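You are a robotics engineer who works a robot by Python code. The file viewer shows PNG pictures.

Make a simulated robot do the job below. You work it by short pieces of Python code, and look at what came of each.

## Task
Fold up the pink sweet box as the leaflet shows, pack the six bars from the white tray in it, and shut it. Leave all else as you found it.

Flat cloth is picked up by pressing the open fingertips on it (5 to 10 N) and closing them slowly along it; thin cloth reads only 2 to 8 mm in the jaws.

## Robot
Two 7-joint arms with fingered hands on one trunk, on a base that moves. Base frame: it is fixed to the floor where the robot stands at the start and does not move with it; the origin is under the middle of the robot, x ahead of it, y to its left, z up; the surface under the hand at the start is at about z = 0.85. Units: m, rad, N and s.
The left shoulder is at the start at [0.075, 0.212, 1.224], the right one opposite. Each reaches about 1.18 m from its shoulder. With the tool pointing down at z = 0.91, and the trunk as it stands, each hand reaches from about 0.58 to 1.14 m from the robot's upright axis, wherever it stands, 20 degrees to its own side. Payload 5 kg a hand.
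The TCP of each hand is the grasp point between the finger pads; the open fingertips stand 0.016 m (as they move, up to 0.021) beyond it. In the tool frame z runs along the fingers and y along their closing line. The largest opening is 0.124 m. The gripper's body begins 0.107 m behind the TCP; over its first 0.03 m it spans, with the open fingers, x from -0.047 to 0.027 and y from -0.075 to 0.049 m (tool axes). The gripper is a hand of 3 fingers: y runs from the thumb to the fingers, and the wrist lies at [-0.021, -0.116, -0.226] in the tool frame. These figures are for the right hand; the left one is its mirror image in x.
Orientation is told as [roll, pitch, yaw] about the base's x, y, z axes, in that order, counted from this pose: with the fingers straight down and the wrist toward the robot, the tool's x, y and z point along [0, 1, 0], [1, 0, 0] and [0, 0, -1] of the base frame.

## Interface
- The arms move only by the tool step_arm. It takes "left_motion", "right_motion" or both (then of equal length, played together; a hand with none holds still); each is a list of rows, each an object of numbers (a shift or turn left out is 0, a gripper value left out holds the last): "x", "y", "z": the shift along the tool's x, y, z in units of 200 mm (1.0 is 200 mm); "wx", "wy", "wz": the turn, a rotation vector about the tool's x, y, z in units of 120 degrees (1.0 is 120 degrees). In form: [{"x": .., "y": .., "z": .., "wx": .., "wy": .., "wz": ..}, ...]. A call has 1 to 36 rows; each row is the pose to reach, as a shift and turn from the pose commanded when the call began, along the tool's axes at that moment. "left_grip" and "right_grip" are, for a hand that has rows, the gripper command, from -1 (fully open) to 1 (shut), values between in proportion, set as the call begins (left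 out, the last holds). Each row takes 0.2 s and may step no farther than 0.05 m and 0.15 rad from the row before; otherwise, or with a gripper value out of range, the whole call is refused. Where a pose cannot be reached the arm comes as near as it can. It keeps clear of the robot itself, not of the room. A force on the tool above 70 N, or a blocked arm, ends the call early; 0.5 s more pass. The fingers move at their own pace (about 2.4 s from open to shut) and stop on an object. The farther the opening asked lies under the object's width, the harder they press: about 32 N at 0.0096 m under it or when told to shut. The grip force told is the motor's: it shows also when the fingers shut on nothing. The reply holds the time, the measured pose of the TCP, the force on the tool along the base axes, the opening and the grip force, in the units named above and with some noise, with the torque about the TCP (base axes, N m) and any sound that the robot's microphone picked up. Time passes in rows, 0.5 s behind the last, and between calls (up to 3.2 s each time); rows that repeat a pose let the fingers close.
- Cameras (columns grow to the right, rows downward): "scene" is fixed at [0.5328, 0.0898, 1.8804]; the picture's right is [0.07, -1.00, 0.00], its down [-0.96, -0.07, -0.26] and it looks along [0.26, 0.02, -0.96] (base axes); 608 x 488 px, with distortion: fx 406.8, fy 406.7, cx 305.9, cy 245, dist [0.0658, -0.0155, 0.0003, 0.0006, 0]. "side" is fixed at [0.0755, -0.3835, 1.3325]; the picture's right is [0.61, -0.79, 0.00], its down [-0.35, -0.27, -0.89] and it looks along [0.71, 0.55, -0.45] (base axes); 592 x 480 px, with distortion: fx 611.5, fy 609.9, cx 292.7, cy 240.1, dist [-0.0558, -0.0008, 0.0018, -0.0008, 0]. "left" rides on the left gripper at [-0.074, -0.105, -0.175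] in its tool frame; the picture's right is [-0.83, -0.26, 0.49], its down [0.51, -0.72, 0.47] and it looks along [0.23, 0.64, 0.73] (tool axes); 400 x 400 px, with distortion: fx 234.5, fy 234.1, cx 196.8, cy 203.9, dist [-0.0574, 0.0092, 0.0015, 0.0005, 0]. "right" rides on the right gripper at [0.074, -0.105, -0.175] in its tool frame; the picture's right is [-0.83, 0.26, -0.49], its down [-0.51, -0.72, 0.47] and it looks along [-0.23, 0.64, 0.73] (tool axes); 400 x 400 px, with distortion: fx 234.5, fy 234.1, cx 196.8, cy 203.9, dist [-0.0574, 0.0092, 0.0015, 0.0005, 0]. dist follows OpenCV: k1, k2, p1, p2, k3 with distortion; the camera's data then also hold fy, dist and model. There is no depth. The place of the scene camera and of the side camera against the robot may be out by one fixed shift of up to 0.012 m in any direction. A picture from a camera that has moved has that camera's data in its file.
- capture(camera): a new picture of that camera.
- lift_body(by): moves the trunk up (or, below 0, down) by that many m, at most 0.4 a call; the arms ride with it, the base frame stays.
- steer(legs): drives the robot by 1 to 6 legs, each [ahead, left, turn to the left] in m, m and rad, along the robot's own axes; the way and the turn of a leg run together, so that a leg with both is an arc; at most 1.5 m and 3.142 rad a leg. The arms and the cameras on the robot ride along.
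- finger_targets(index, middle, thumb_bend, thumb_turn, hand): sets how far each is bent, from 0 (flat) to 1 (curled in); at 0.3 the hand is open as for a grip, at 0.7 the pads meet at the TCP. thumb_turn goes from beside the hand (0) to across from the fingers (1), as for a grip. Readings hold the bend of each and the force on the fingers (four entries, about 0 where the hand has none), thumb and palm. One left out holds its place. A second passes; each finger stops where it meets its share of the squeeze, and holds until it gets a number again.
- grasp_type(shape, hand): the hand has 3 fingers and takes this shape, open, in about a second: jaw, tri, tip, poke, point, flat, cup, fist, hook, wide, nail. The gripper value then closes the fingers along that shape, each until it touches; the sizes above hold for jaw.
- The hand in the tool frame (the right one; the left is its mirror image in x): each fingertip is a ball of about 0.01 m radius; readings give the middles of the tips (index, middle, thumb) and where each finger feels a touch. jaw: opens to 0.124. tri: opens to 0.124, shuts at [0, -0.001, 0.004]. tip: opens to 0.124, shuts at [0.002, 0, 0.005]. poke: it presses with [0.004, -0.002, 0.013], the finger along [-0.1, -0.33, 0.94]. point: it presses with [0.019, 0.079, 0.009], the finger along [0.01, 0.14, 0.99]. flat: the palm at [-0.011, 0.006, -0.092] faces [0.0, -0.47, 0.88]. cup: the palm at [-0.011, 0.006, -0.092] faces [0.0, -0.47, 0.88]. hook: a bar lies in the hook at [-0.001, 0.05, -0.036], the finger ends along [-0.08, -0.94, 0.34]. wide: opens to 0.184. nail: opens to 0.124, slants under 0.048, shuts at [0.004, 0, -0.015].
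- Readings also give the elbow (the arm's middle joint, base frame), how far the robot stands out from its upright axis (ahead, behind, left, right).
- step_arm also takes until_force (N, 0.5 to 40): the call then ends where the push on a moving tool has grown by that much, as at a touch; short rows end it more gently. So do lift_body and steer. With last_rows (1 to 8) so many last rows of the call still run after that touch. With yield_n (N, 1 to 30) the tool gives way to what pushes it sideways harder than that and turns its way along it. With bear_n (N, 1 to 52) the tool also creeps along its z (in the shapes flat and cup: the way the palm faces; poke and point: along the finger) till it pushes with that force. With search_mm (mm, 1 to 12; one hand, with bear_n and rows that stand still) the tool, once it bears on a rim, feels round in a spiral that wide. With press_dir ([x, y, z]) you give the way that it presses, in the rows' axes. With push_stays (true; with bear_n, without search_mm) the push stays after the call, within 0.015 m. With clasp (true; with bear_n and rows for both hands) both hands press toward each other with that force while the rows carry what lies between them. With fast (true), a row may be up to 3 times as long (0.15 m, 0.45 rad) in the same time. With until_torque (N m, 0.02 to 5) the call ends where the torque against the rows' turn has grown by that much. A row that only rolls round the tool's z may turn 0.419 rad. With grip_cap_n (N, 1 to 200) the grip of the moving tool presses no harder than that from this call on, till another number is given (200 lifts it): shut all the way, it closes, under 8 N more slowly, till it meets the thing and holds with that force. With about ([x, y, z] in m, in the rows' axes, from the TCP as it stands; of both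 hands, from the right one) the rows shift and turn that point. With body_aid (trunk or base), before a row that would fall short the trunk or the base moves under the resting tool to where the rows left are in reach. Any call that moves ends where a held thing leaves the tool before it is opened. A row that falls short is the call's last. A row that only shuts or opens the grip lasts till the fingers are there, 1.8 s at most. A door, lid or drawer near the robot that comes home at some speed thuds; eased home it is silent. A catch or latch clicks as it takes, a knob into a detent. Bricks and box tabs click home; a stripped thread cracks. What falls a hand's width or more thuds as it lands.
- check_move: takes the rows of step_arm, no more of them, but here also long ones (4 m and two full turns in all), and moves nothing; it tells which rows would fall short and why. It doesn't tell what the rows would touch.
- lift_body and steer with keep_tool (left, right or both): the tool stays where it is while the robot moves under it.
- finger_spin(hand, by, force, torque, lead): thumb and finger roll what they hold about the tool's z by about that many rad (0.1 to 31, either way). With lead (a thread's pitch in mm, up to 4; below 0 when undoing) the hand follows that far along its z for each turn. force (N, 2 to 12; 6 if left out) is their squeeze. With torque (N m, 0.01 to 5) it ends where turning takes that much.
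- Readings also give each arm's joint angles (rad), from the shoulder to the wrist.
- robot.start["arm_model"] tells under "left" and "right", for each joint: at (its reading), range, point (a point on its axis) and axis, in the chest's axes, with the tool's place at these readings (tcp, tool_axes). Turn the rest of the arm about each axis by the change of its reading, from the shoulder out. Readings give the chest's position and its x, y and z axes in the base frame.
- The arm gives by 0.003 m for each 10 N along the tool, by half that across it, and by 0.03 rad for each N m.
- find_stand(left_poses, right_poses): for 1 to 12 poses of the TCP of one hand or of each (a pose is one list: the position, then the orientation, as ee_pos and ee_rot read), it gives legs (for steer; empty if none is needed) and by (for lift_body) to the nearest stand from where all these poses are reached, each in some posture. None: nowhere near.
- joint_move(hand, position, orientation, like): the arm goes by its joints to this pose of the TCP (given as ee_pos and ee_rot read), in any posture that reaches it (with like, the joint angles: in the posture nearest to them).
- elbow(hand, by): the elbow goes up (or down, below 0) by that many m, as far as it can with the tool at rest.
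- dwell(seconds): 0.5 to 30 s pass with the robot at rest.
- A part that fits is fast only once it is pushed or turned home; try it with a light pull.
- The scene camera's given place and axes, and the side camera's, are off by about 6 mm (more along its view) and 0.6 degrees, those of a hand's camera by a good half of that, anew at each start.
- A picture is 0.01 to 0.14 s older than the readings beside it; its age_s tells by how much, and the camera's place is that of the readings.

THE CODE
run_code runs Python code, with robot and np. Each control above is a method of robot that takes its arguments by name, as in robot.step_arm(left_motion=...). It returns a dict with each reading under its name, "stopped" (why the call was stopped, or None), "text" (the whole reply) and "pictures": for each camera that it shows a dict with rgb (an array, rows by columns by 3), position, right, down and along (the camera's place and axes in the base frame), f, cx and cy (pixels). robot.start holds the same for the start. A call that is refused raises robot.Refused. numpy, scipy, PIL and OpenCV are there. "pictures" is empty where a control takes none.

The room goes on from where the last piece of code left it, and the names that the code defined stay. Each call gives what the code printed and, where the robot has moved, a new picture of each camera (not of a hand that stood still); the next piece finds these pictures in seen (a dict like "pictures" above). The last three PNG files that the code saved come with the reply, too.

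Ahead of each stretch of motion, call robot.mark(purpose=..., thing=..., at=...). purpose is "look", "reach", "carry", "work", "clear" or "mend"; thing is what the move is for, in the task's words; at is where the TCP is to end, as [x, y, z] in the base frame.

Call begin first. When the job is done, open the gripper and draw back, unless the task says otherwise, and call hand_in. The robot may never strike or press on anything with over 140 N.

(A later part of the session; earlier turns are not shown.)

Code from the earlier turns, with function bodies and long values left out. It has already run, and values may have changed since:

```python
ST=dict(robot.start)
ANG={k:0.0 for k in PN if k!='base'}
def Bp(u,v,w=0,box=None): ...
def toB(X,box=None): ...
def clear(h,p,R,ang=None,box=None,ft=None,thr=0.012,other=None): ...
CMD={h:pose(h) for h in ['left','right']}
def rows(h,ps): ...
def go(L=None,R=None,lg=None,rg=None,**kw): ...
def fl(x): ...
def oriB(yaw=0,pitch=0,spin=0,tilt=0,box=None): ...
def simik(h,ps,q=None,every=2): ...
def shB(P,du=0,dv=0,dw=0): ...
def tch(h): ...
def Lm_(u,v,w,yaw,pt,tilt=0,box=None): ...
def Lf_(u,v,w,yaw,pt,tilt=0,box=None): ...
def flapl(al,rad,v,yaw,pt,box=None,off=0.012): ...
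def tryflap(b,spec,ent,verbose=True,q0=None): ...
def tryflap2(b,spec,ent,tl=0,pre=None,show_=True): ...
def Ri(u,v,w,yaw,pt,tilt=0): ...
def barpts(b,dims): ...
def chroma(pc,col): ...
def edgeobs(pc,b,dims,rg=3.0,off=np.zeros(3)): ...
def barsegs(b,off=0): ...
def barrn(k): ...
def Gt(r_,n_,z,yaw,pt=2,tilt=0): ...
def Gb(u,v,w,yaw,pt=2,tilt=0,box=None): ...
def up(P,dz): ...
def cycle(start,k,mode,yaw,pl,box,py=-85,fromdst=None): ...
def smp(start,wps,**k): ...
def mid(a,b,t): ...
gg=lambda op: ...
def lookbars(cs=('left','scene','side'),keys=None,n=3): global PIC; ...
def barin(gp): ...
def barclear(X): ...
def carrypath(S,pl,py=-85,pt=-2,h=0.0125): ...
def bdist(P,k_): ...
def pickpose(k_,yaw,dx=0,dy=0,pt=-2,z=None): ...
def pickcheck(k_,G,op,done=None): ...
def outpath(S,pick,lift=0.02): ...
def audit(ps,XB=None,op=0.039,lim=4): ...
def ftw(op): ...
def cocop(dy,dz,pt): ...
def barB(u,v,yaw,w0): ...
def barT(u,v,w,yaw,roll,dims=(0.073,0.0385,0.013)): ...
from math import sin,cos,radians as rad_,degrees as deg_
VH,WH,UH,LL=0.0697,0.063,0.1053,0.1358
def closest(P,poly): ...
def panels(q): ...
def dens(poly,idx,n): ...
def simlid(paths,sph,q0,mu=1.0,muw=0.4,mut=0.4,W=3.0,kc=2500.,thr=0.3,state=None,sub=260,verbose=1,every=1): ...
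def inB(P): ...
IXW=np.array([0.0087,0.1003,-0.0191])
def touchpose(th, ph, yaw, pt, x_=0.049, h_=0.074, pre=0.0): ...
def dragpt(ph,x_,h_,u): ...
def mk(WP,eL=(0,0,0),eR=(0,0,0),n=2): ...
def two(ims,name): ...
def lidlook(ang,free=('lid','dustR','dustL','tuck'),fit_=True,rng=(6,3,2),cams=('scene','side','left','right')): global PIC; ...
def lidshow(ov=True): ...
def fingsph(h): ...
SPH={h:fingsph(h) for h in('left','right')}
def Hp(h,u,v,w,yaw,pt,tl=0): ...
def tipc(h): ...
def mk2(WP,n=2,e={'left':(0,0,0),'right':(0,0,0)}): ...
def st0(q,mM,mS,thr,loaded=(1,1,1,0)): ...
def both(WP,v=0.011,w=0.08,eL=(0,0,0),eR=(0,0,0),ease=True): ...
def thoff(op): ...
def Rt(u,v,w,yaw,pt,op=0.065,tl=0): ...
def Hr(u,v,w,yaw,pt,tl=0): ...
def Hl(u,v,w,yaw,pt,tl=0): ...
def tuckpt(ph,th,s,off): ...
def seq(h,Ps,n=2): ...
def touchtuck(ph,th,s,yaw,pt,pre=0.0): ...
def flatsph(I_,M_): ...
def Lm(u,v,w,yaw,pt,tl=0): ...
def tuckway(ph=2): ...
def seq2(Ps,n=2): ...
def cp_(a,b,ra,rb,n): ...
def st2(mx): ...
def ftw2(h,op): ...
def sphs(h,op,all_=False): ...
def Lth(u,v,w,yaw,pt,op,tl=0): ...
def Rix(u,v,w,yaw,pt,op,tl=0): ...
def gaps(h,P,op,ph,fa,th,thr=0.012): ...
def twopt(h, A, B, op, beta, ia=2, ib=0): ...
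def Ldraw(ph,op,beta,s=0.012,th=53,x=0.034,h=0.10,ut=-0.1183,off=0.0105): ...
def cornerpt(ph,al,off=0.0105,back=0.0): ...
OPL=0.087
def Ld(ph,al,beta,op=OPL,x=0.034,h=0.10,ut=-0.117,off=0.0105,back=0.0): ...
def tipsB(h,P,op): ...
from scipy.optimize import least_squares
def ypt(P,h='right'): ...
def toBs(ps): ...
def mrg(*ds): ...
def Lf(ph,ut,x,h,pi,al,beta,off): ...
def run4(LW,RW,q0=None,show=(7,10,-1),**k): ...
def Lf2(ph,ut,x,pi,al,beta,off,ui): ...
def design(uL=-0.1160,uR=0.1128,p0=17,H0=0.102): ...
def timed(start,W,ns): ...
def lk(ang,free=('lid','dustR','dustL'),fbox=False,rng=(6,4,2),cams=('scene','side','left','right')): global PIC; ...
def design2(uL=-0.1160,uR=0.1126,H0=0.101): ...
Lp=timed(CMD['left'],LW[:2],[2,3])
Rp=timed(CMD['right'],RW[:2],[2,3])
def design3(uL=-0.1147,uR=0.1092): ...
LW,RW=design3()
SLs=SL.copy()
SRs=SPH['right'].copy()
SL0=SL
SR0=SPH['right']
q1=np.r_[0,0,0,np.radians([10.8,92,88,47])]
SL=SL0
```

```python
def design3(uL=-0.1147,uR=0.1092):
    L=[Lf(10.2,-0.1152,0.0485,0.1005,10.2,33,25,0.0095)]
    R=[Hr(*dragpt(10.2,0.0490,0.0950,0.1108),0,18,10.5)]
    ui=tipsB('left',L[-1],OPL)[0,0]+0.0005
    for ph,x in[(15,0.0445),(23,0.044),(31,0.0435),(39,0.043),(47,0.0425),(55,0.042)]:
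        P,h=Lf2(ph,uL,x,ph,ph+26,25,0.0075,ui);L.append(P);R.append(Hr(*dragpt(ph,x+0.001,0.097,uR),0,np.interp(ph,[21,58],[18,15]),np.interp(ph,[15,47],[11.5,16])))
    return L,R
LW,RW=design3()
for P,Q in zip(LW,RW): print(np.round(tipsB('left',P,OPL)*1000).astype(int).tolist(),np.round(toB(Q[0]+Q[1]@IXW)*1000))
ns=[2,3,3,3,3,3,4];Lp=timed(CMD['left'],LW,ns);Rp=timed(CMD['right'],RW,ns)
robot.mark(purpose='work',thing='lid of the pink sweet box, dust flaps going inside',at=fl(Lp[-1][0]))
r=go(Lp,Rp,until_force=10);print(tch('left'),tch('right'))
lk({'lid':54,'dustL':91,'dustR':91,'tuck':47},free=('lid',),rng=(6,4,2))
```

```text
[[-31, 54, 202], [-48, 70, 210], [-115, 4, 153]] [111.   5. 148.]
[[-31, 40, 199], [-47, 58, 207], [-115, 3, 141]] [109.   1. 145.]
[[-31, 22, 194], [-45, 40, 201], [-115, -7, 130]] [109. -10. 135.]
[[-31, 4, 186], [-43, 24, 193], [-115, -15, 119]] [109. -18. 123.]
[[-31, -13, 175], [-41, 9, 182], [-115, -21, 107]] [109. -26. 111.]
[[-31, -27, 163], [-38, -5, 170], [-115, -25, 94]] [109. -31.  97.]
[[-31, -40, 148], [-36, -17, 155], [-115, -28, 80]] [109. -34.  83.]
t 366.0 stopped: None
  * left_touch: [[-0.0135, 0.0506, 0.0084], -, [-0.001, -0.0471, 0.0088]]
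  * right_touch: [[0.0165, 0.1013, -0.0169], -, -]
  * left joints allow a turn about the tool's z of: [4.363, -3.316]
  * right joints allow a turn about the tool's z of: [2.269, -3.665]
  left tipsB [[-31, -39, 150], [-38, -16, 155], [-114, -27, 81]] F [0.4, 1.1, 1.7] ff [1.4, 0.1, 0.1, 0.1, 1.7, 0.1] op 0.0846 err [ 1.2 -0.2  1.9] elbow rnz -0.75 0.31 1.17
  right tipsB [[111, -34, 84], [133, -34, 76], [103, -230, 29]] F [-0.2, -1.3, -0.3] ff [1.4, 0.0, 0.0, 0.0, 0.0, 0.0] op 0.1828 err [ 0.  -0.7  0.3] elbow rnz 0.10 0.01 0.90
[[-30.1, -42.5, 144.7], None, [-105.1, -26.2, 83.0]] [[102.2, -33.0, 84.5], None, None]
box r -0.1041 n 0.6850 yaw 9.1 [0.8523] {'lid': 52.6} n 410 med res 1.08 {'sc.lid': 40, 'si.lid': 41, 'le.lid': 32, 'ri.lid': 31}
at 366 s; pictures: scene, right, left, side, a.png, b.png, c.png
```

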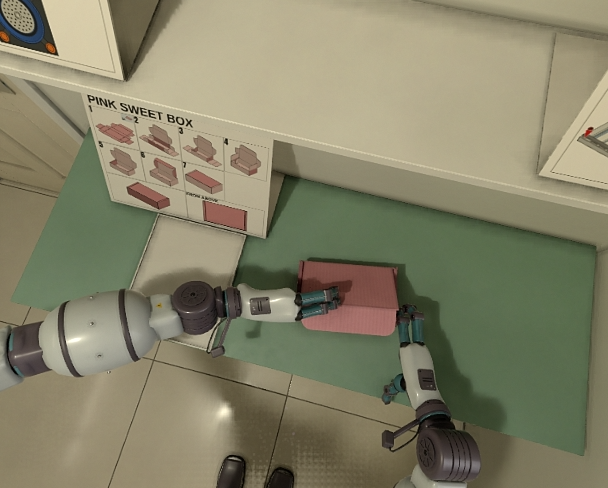

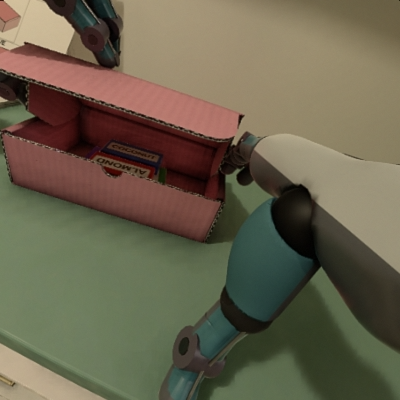

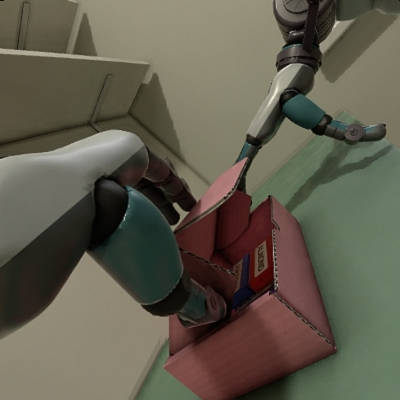

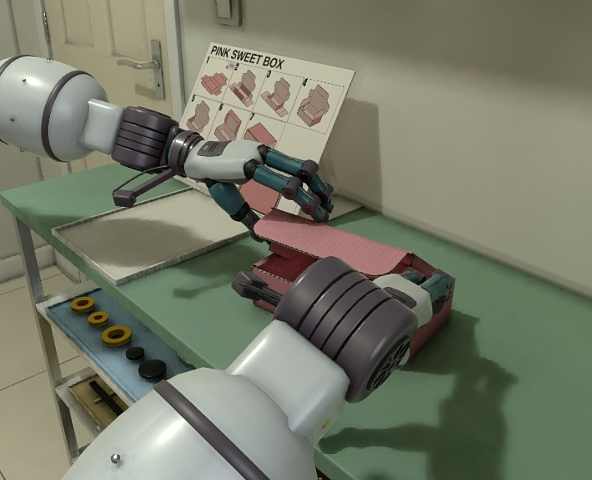

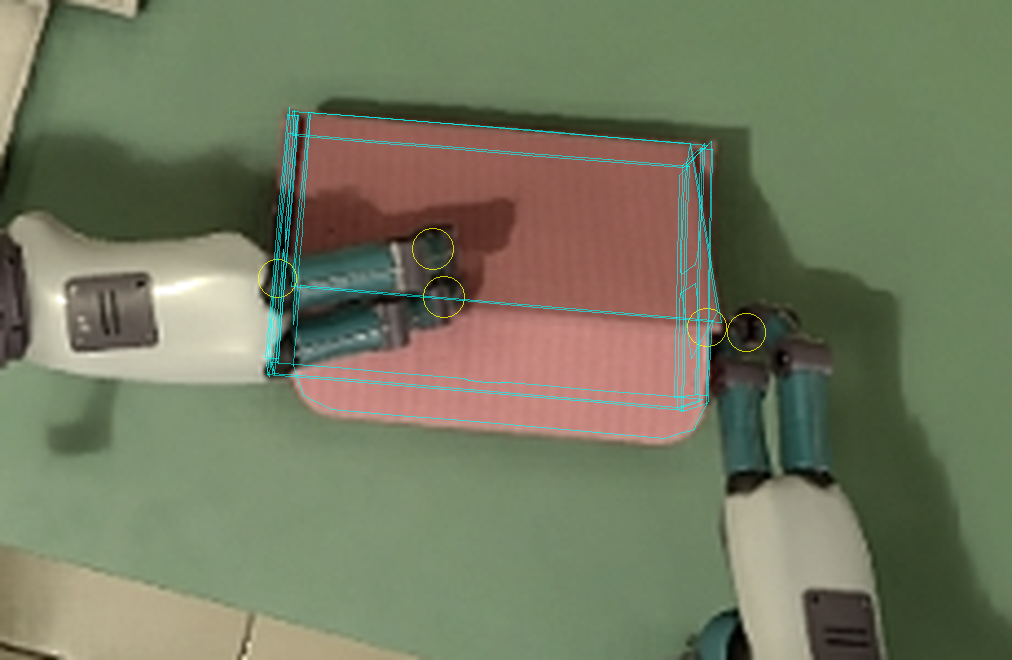

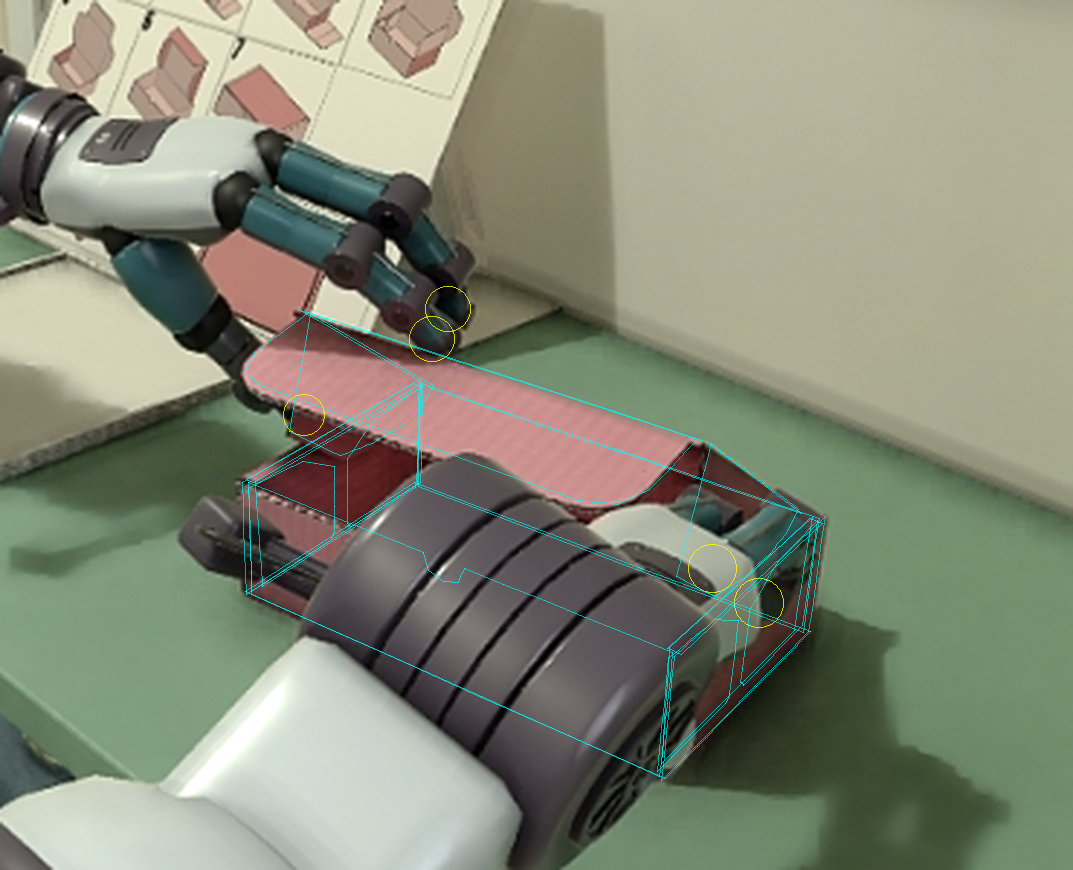

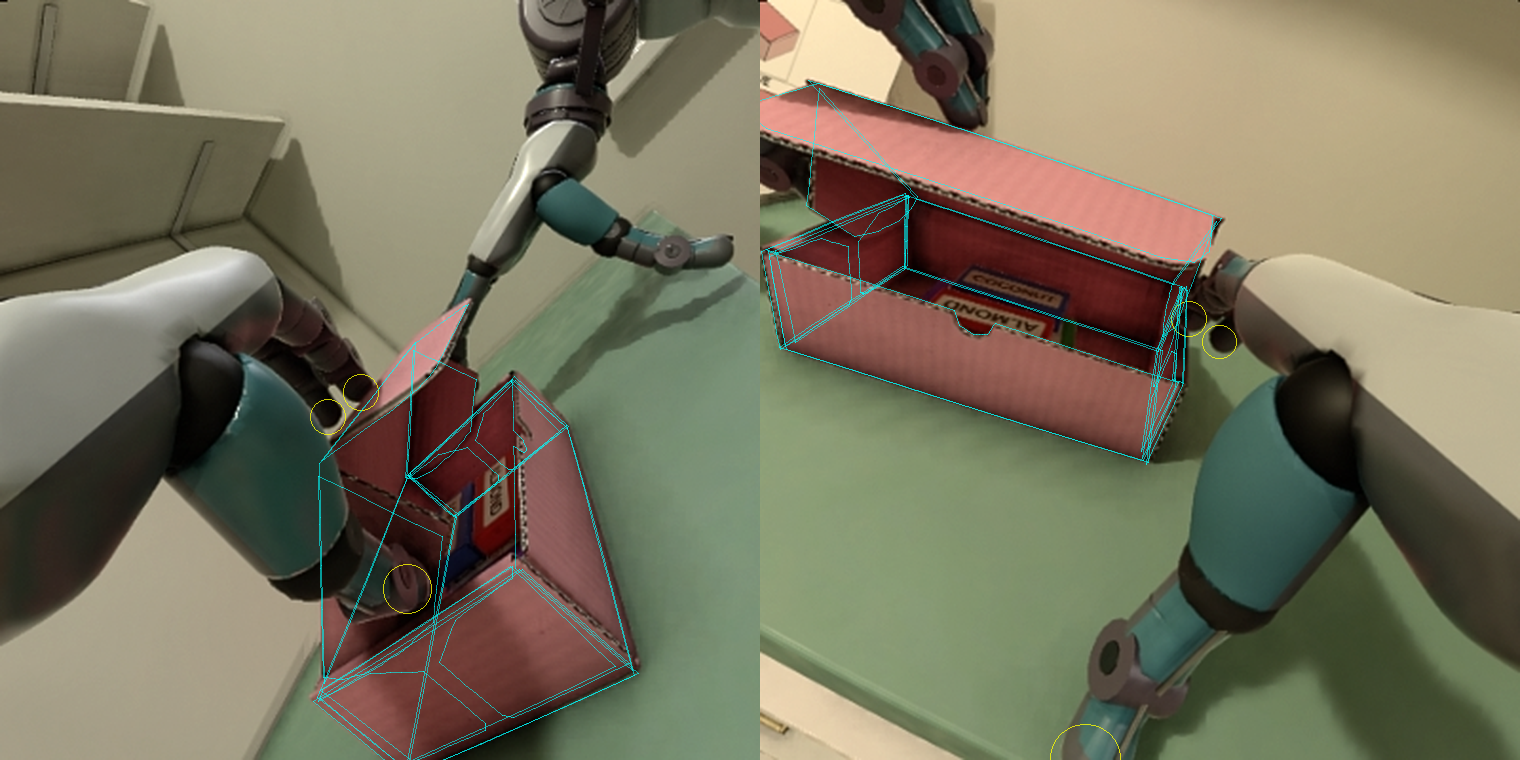

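```python
OPR=0.042
def Rk(ph,th,s,yaw=6,ut=0.034,op=OPR,offt=0.0115,offi=0.009,gap=0.0):
    v,w=tuckpt(ph,th,s,offt);f=ftw2('right',op)
    def P_(pt): R=oriB(yaw,pt,0,0);return (Bp(ut,v,w)-R@f[2],R)
    def res(x):
        X=tipsB('right',P_(x[0]),op)[:2];return [min((X[:,1]-VH)*cos(rad_(ph))+(X[:,2]-WH)*sin(rad_(ph)))-offi-gap]
    return P_(least_squares(res,[10.]).x[0])
KD=[(56,50,0.047),(56,65,0.046),(56,80,0.044),(57,95,0.042),(59,107,0.040),(64,107,0.039),(68,106,0.037),(71,104,0.033)]
RD=[Rk(*k) for k in KD]
for k,P in zip(KD,RD): print(k,np.round(tipsB('right',P,OPR)*1000).astype(int).tolist(),ypt(P),gaps('right',P,OPR,k[0],88,k[1],0.006))
def Lb(u,v,w,yaw,pt,tl=0): return Lth(u,v,w,yaw,pt,OPL,tl)
for o in[(75,38,-8),(80,35,-5),(85,35,0),(70,30,-5)]:
    P=Lb(0.034,0.0709+0.0115,0.048,*o);print(o,np.round(inB(P)[1][:,2],2),np.round(tipsB('left',P,OPL)*1000).astype(int).tolist(),gaps('left',P,OPL,56,88,50,0.01),clear('left',*P,ft=ftw2('left',OPL),thr=0.04,other=RD[0]+(ftw2('right',OPR),)).items().__class__ and {k:v for k,v in clear('left',*P,ft=ftw2('left',OPL),thr=0.04,other=RD[0]+(ftw2('right',OPR),)).items() if k.split('-')[1] in('HAND','leaflet','table','wall')})
    simik('left',smp(CMD['left'],[shB(P,-0.12,0.01,0.06),P],v=0.03,w=0.1),every=99)
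simik('right',smp(CMD['right'],RD,v=0.03,w=0.1),every=4)
```

```text
(56, 50, 0.047) [[19, -29, 141], [43, -27, 141], [34, -91, 137]] [6.  4.8 0. ] {'index-lid': (-2.2, [19, 125]), 'middle-lid': (-0.7, [43, 123]), 'index-tk': (2.7, [19, 0]), 'middle-tk': (5.2, [43, 0]), 'thumb-tk': (-1.4, [34, 47])}
(56, 65, 0.046) [[19, -28, 140], [43, -25, 140], [34, -88, 125]] [ 6.  14.8  0. ] {'index-lid': (-2.2, [19, 124]), 'middle-lid': (-0.7, [43, 121]), 'index-tk': (4.0, [19, 0]), 'thumb-tk': (-1.4, [34, 46])}
(56, 80, 0.044) [[19, -23, 136], [44, -21, 136], [34, -82, 115]] [ 6.  21.2  0. ] {'index-lid': (-2.2, [19, 118]), 'middle-lid': (-0.7, [44, 116]), 'thumb-tk': (-1.5, [34, 44])}
(57, 95, 0.042) [[19, -17, 130], [44, -14, 130], [34, -74, 105]] [ 6.  24.5  0. ] {'index-lid': (-2.2, [19, 109]), 'middle-lid': (-0.7, [44, 107]), 'thumb-tk': (-1.4, [34, 42])}
(59, 107, 0.04) [[19, -10, 122], [44, -8, 122], [34, -68, 97]] [ 6.  24.5  0. ] {'index-lid': (-2.2, [19, 99]), 'middle-lid': (-0.8, [44, 97]), 'thumb-tk': (-1.4, [34, 40])}
(64, 107, 0.039) [[19, -14, 114], [44, -12, 114], [34, -70, 86]] [ 6.  27.9  0. ] {'index-lid': (-2.2, [19, 98]), 'middle-lid': (-1.0, [44, 95]), 'thumb-tk': (-1.4, [34, 39])}
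(68, 106, 0.037) [[19, -16, 108], [44, -14, 108], [34, -72, 78]] [ 6.  29.1  0. ] {'index-lid': (-2.2, [19, 97]), 'middle-lid': (-1.2, [44, 94]), 'thumb-tk': (-1.5, [34, 37]), 'thumb-box': (2.0,)}
(71, 104, 0.033) [[19, -17, 102], [44, -14, 102], [34, -73, 75]] [ 6.  26.8  0. ] {'index-lid': (-2.2, [19, 95]), 'middle-lid': (-1.3, [44, 92]), 'thumb-tk': (-1.5, [34, 33]), 'thumb-box': (-0.8,)}
(75, 38, -8) [ 0.57  0.27 -0.78] [[122, 88, 111], [116, 111, 115], [34, 82, 48]] {'thumb-lid': (-7.2, [21, 0]), 'cam-lid': (-9.9, [-97, 136]), 'cam-dL': (-1.6, [0, 129]), 'cam-tk': (-10.3, [-97, 3]), 'thumb-box': (-8.0,)} {'index-HAND': 34.1, 'thumb-HAND': 25.0, 'palm-HAND': 20.6}
0 [ 1.3   0.72 -1.54  1.71  0.01  0.15  0.85] 0.0 el -0.75 0.33 1.18 {}
10 [ 1.44  0.32 -1.68  1.2   0.1   0.17  1.03] 0.0 el -0.57 0.42 1.19 {}
(80, 35, -5) [ 0.55  0.17 -0.82] [[125, 84, 108], [121, 108, 110], [34, 82, 48]] {'thumb-lid': (-4.8, [21, 0]), 'cam-lid': (4.1, [-103, 136]), 'cam-dL': (5.9, [0, 129]), 'cam-tk': (4.2, [-101, 0]), 'thumb-box': (-5.6,)} {'thumb-HAND': 32.5, 'palm-HAND': 28.1}
0 [ 1.32  0.72 -1.55  1.71  0.02  0.16  0.86] 0.0 el -0.75 0.33 1.18 {}
10 [ 1.53  0.28 -1.82  1.12  0.12  0.3   1.15] 0.0 el -0.55 0.44 1.23 {}
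(85, 35, 0) [ 0.57  0.05 -0.82] [[124, 82, 109], [122, 106, 109], [34, 82, 48]] {'thumb-lid': (-2.2, [21, 0]), 'thumb-box': (-2.9,)} {'palm-HAND': 39.6}
0 [ 1.33  0.72 -1.57  1.7   0.02  0.17  0.87] 0.0 el -0.75 0.33 1.19 {}
10 [ 1.55  0.23 -1.88  1.    0.13  0.49  1.25] 0.0 el -0.53 0.45 1.24 {}
(70, 30, -5) [ 0.44  0.24 -0.86] [[128, 102, 100], [119, 125, 102], [34, 82, 48]] {'thumb-lid': (-5.2, [24, 0]), 'thumb-box': (-6.1,)} {'thumb-HAND': 26.7, 'palm-HAND': 25.1}
0 [ 1.31  0.72 -1.55  1.71  0.02  0.13  0.86] 0.0 el -0.75 0.33 1.18 {}
10 [ 1.57  0.27 -1.88  1.22  0.2   0.03  1.19] 0.0 el -0.55 0.45 1.25 {}
0 [ 0.23  0.26  0.13  2.06  0.59 -1.22 -0.  ] 0.0 el 0.10 0.03 0.90 {}
4 [ 0.53  0.28 -0.12  2.06  0.39 -1.56  0.08] 0.0 el 0.09 0.17 0.93 {}
8 [ 0.37  0.27 -0.09  2.11  0.35 -1.18  0.  ] 0.0 el 0.09 0.09 0.91 {}
11 [ 0.3   0.26 -0.08  2.06  0.35 -0.99 -0.04] 0.0002 el 0.09 0.06 0.90 {}
at 366 s; pictures: none, as the robot has not moved
```

```python
ANG.update(lid=52.6,tuck=49,dustL=95,dustR=90)
R0_=CMD['right'];T0=Rk(55.5,52,0.047);print(np.round(toB(R0_[0]),3),np.round(toB(T0[0]),3),np.round(tipsB('right',T0,OPR)*1000))
RW=[(Bp(0.138,-0.132,0.090),mid(R0_,T0,0.15)),(Bp(0.134,-0.100,0.158),mid(R0_,T0,0.5)),(Bp(0.070,-0.066,0.180),mid(R0_,T0,0.9)),up(T0,0.018),T0]
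Rp=timed(R0_,RW,[3,3,4,4,4])
def ftt(h,op):
    y=np.interp(op,[0,0.124,0.184],[0.0102,0.0722,0.1015]);z=np.interp(op,[0,0.04,0.09,0.124,0.155,0.184],[0.004,0.0052,0.0053,0.003,-0.005,-0.019]);s=1 if h=='right' else -1
    return np.array([[s*0.0087,y,z],[-s*0.016,y,z],[0,-y-0.001,z-0.0018]])
for i,P in enumerate(Rp):
    ops=np.clip([0.184-0.0085*(i-0.5),0.184-0.016*(i+1),0.184-0.012*i],OPR,0.184)
    print(i,np.round(toB(P[0]),3),mrg(*[clear('right',*P,ft=ftt('right',o),thr=0.012,other=CMD['left']) for o in ops]))
_=simik('right',Rp,every=6)
```

```text
[ 0.105 -0.126  0.038] [ 0.031 -0.059  0.143] [[ 19. -29. 141.]
 [ 43. -26. 141.]
 [ 34. -90. 137.]]
0 [ 0.121 -0.13   0.054] {'index-dustR': 5.3}
1 [ 0.133 -0.132  0.071] {}
2 [ 0.138 -0.132  0.09 ] {}
3 [ 0.137 -0.126  0.114] {}
4 [ 0.136 -0.113  0.141] {}
5 [ 0.134 -0.1    0.158] {}
6 [ 0.125 -0.09   0.167] {}
7 [ 0.107 -0.08   0.174] {}
8 [ 0.086 -0.071  0.178] {}
9 [ 0.07  -0.066  0.18 ] {}
10 [ 0.057 -0.063  0.178] {}
11 [ 0.044 -0.061  0.173] {}
12 [ 0.035 -0.06   0.167] {'index-lid': 11.7, 'index-tuck': 11.7}
13 [ 0.031 -0.059  0.161] {'index-lid': 6.9, 'middle-lid': 8.4, 'index-tuck': 6.9, 'middle-tuck': 8.4, 'thumb-tuck': 9.7}
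14 [ 0.031 -0.059  0.157] {'thumb-tuck': 5.2, 'index-lid': 3.2, 'middle-lid': 4.8, 'index-tuck': 3.3, 'middle-tuck': 5.1}
15 [ 0.031 -0.059  0.152] {'index-lid': -0.4, 'middle-lid': 1.2, 'index-tuck': 0.4, 'middle-tuck': 2.6, 'thumb-tuck': 0.8}
16 [ 0.031 -0.059  0.148] {'index-lid': -3.9, 'middle-lid': -2.4, 'index-tuck': -1.2, 'middle-tuck': 1.4, 'thumb-tuck': -3.6}
17 [ 0.031 -0.059  0.143] {'index-lid': -7.5, 'middle-lid': -5.9, 'index-tuck': -0.9, 'middle-tuck': 1.6, 'thumb-tuck': -7.9}
0 [ 0.2   0.3   0.18  2.06  0.67 -1.19 -0.03] 0.0 el 0.11 0.02 0.90 {}
6 [ 0.47  0.41  0.06  2.08  0.61 -1.49  0.06] 0.0 el 0.16 0.13 0.94 {}
12 [ 0.59  0.35 -0.17  2.07  0.43 -1.59  0.13] 0.0001 el 0.12 0.19 0.95 {}
17 [ 0.56  0.34 -0.18  2.06  0.41 -1.54  0.12] 0.0 el 0.12 0.17 0.94 {}
at 366 s; pictures: none, as the robot has not moved
```

```python
robot.mark(purpose='reach',thing='lid and tuck of the pink sweet box',at=fl(Rp[-1][0]))
r=go(None,Rp,rg=gg(OPR));print(tch('left'),tch('right'),ST['right_fingertips'])
lk({'lid':55,'dustL':91,'dustR':88,'tuck':52},free=('lid',),rng=(5,3,2))
```

```text
t 370.0 stopped: None
  * left_touch: [[-0.0154, 0.0476, 0.0081], -, [-0.0007, -0.0479, 0.0096]]
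  * right_touch: [[0.0096, 0.0238, 0.0122], -, [-0.005, -0.0349, 0.0154]]
  * right joints allow a turn about the tool's z of: [1.92, -3.665]
  left tipsB [[-32, -38, 148], [-38, -16, 153], [-115, -27, 80]] F [0.2, 2.3, 0.3] ff [0.4, 0.1, 0.1, 0.0, 1.5, 0.1] op 0.0846 err [ 1.2  0.4 -0.1] elbow rnz -0.75 0.31 1.17
  right tipsB [[19, -29, 142], [44, -27, 142], [33, -89, 136]] F [-0.3, -1.1, 1.4] ff [0.4, 0.1, 0.0, 0.0, 0.9, 0.0] op 0.0417 err [ 0.4  0.2 -0.3] elbow rnz 0.12 0.17 0.94
[[-32.7, -44.3, 140.3], None, [-105.9, -25.6, 80.1]] [[18.3, -34.8, 133.4], None, [39.0, -90.9, 124.0]] [[0.0086, 0.03, 0.0045], [-0.0164, 0.03, 0.0046], [0.0004, -0.0316, 0.0041]]
box r -0.1041 n 0.6850 yaw 9.1 [0.8523] {'lid': 54.1} n 316 med res 1.18 {'sc.lid': 39, 'si.lid': 31, 'le.lid': 21, 'ri.lid': 22}
at 370 s; pictures: scene, right, side, a.png, b.png, c.png
```

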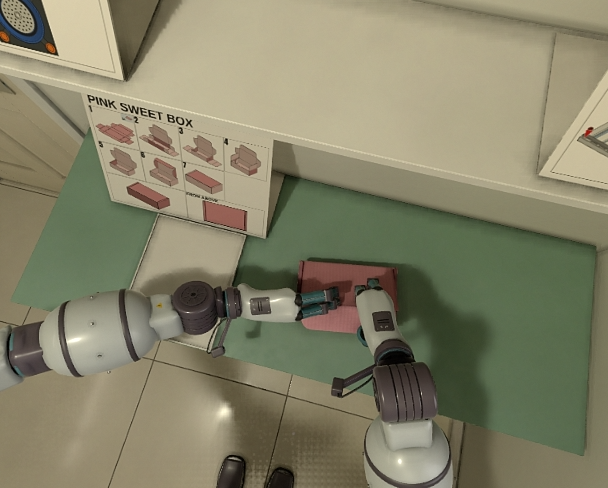

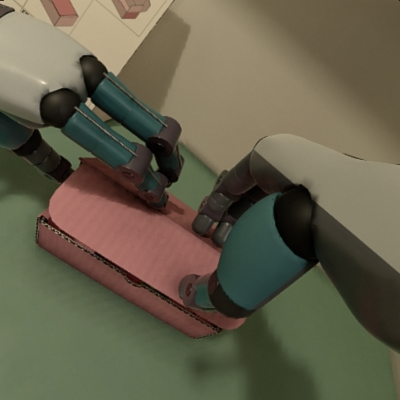

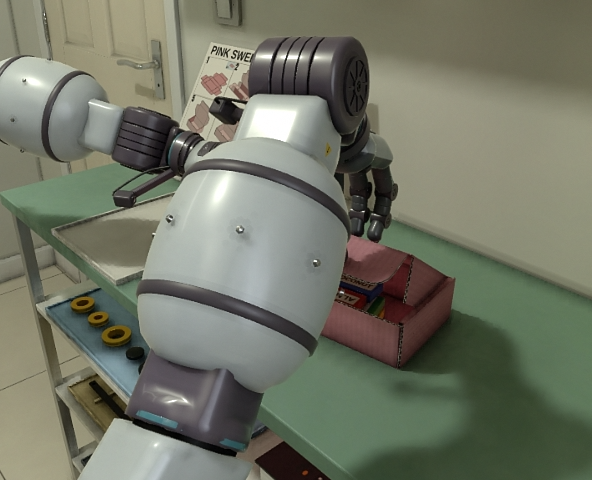

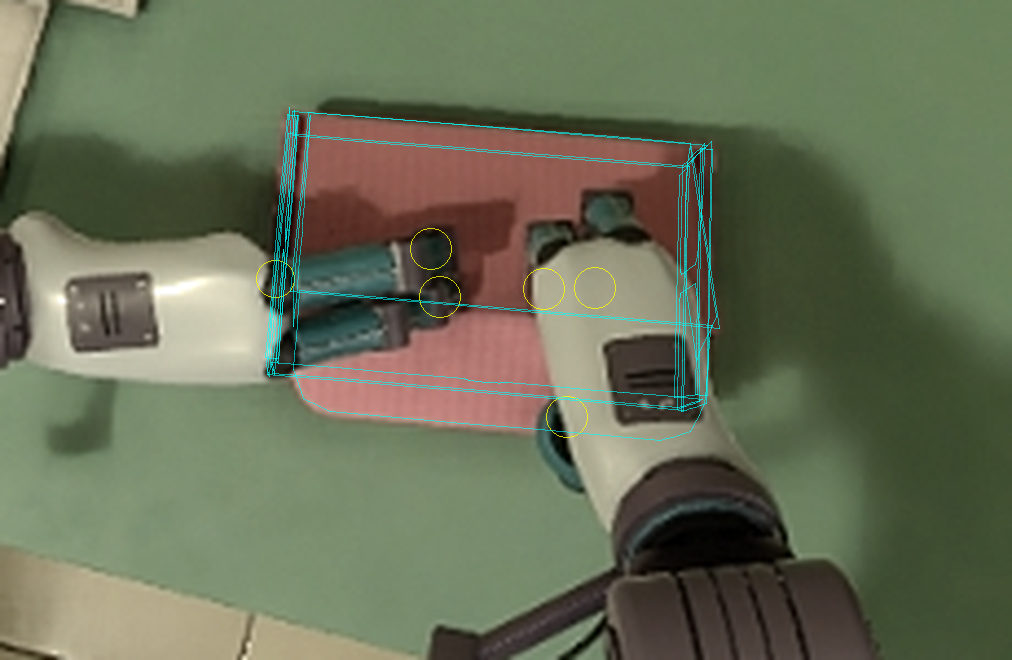

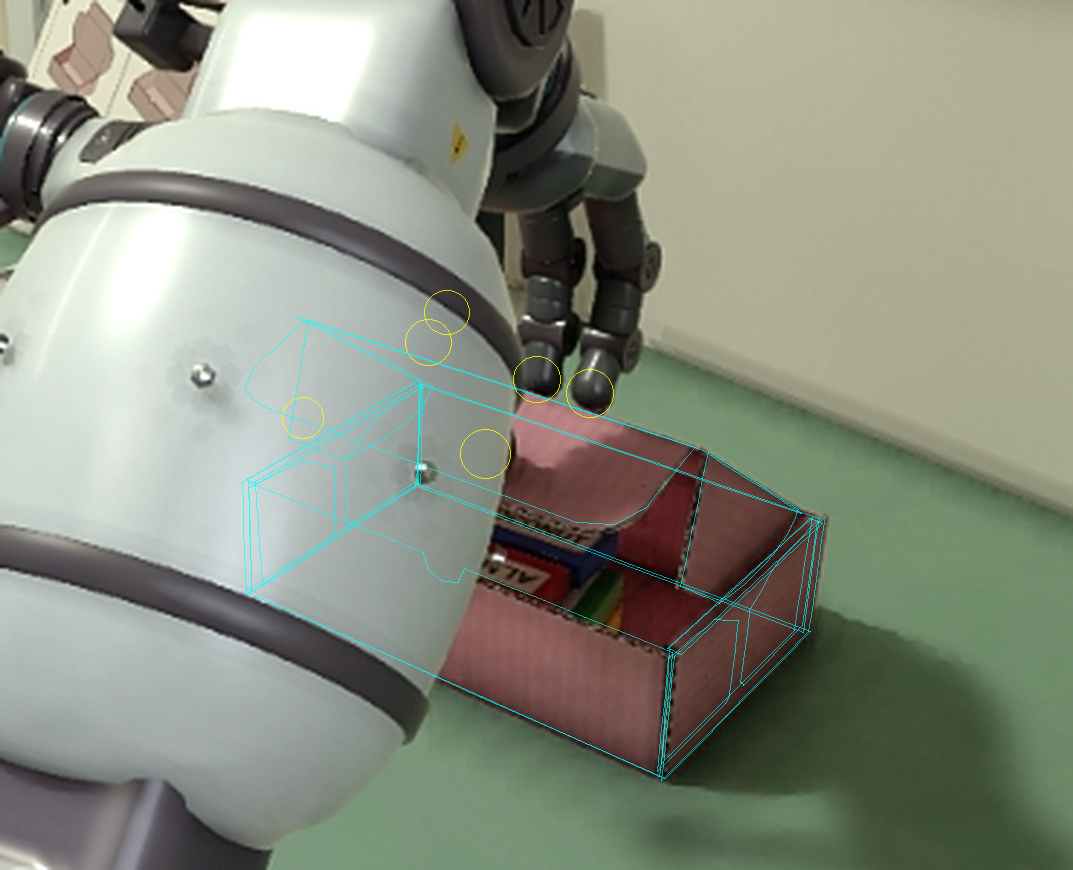

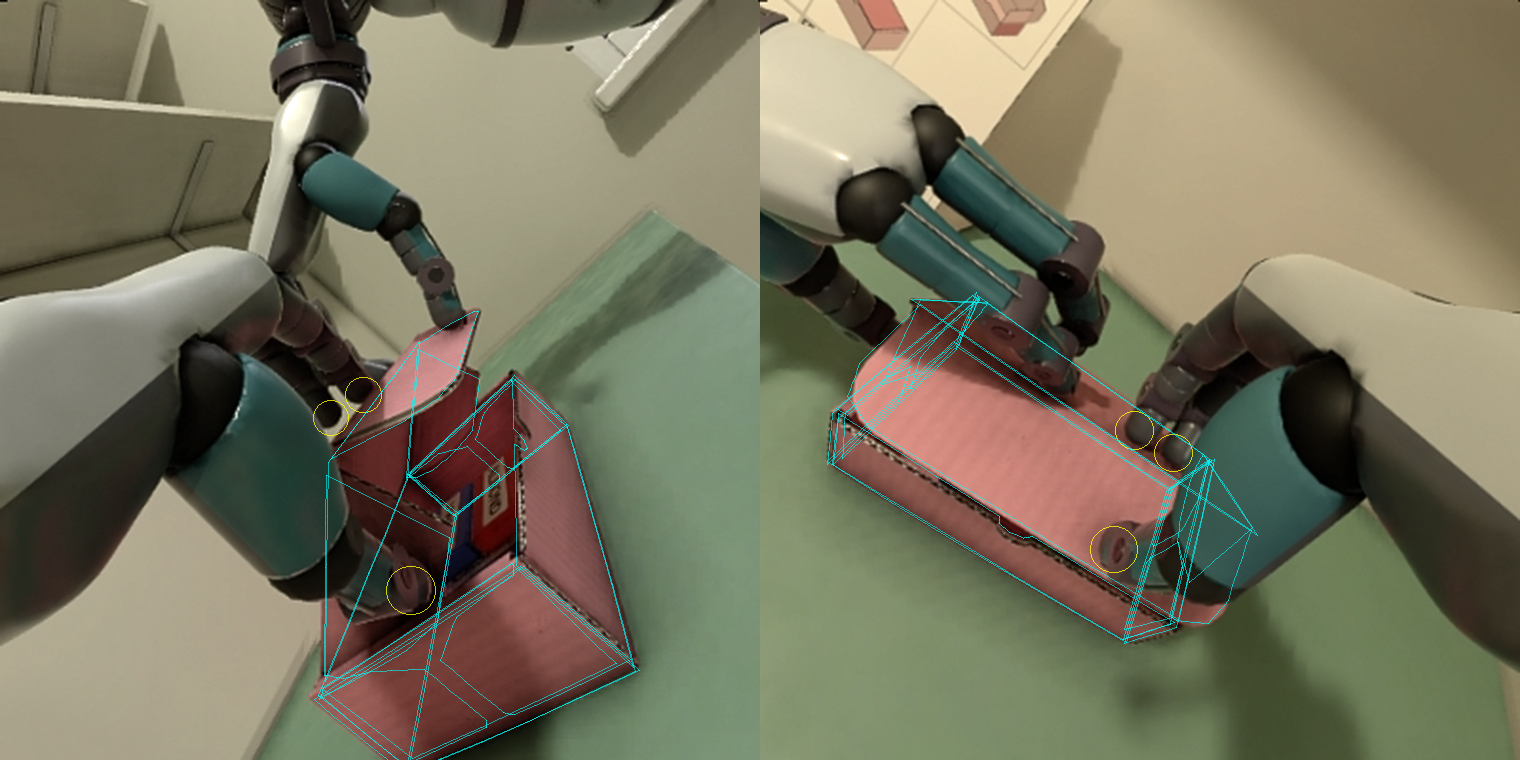

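```python
ANG.update(lid=54.1,tuck=56,dustL=90,dustR=88)
L0=CMD['left'];TB=Lb(0.036,0.0822,0.048,87,28,0)
def Lat(u,v,w,R): return (Bp(u,v,w)-R@ftw2('left',OPL)[2],R)
LW=[Lat(-0.130,-0.022,0.098,L0[1]),Lat(-0.132,0.040,0.104,mid(L0,TB,0.35)),Lat(-0.085,0.100,0.088,mid(L0,TB,0.75)),Lat(0.005,0.106,0.056,TB[1]),Lat(0.036,0.094,0.048,TB[1]),TB]
Lp=timed(L0,LW,[2,3,3,4,2,3])
for i,P in enumerate(Lp): print(i,np.round(tipsB('left',P,OPL)[2]*1000),clear('left',*P,ft=ftw2('left',OPL),thr=0.02,other=CMD['right']))
_=simik('left',Lp,every=4)
print(robot.check_move(left_motion=rows('left',Lp))['text'])
```

```text
0 [-125.  -26.   92.] {'index-lid': 7.4, 'index-tuck': 7.4, 'thumb-dustL': 8.8, 'thumb-sideL': 19.2, 'thumb-spineL': 19.2}
1 [-130.  -22.   98.] {'index-lid': 14.4, 'index-tuck': 14.4, 'thumb-dustL': 13.7}
2 [-131.   -9.  101.] {'thumb-lid': 18.4, 'thumb-dustL': 14.6}
3 [-132.   16.  103.] {'thumb-lid': 15.3, 'thumb-dustL': 15.3}
4 [-132.   40.  104.] {}
5 [-124.   64.  102.] {}
6 [-105.   88.   95.] {}
7 [-85. 100.  88.] {}
8 [-64. 103.  80.] {}
9 [-39. 105.  71.] {}
10 [-15. 106.  62.] {}
11 [  5. 106.  56.] {}
12 [ 25. 101.  51.] {'thumb-back': 17.9, 'thumb-lid': 17.9}
13 [36. 94. 48.] {'thumb-back': 10.2, 'thumb-lid': 10.2}
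14 [36. 89. 48.] {'thumb-back': 5.9, 'thumb-lid': 5.9}
15 [36. 85. 48.] {'thumb-back': 2.3, 'thumb-lid': 2.3}
16 [36. 82. 48.] {'thumb-back': -0.8, 'thumb-lid': -0.4}
0 [ 1.28  0.76 -1.52  1.77  0.    0.13  0.83] 0.0 el -0.76 0.31 1.18 {}
4 [ 1.55  0.68 -1.77  1.56  0.06  0.29  1.04] 0.0 el -0.73 0.37 1.26 {}
8 [ 1.67  0.38 -1.97  1.15  0.09  0.5   1.28] 0.0 el -0.60 0.44 1.29 {}
12 [ 1.64  0.15 -2.03  0.9   0.1   0.56  1.38] 0.0 el -0.50 0.46 1.27 {}
16 [ 1.64  0.16 -2.02  0.97  0.1   0.5   1.37] 0.0 el -0.50 0.46 1.27 {}
every row is in reach
left fingertips at the last pose, as now bent (base frame): [[0.772, -0.139, 0.95], [0.795, -0.135, 0.949], [0.775, -0.044, 0.901]]
at 370 s; pictures: scene, side
```

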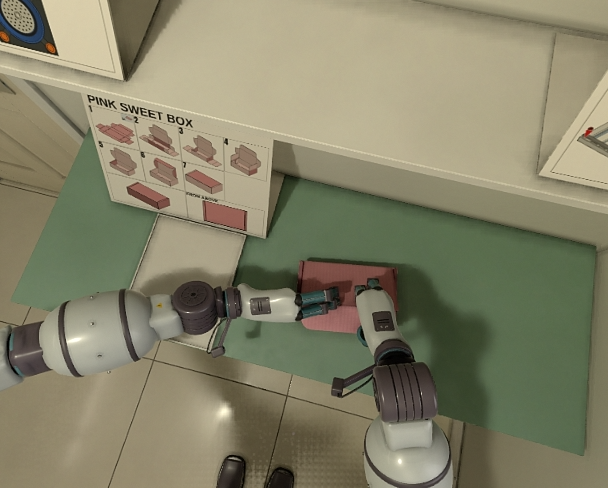

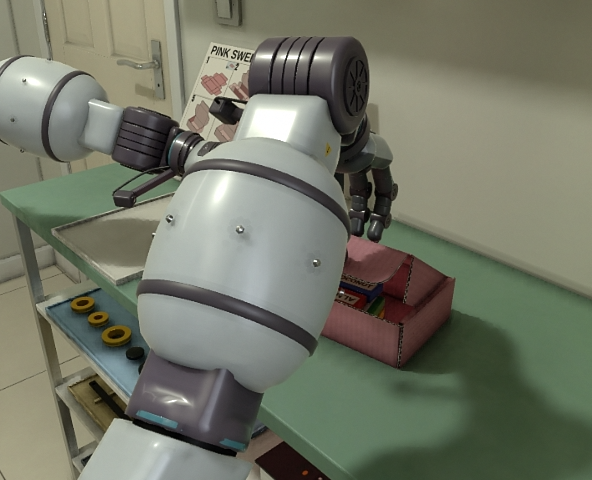

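```python
robot.mark(purpose='reach',thing='back wall of the pink sweet box, to steady it',at=fl(Lp[-1][0]))
r=go(Lp,None);print(tch('left'),tch('right'))
lk({'lid':54,'dustL':88,'dustR':88,'tuck':56},free=('lid',),rng=(4,3,2))
```

```text
t 374.5 stopped: None
  * right_touch: [[0.0089, 0.0242, 0.0119], -, [-0.0062, -0.0347, 0.0163]]
  * left joints allow a turn about the tool's z of: [0.698, -1.396]
  left tipsB [[131, 81, 98], [130, 104, 99], [36, 83, 48]] F [0.1, -0.3, 0.2] ff [0.0, 0.1, 0.1, 0.0, 0.0, 0.0] op 0.0861 err [1.1 0.2 1.1] elbow rnz -0.50 0.46 1.27
  right tipsB [[19, -27, 142], [43, -25, 142], [34, -89, 136]] F [0.5, -0.3, 1.2] ff [0.4, 0.1, 0.1, 0.0, 1.0, 0.0] op 0.0422 err [ 0.7 -0.1  0.2] elbow rnz 0.12 0.17 0.94
[[128.9, 72.8, 93.1], None, [44.8, 83.1, 46.7]] [[19.3, -34.0, 134.2], None, [40.4, -90.2, 123.7]]
code73:33: RuntimeWarning: invalid value encountered in cast
  cv2.fillPoly(S,[np.round((U*3+1)).astype(np.int32)],1)
box r -0.1041 n 0.6850 yaw 9.1 [0.8523] {'lid': 53.1} n 233 med res 1.03 {'sc.lid': 38, 'si.lid': 31, 'ri.lid': 33}
at 374 s; pictures: scene, left, side, a.png, b.png, c.png
```

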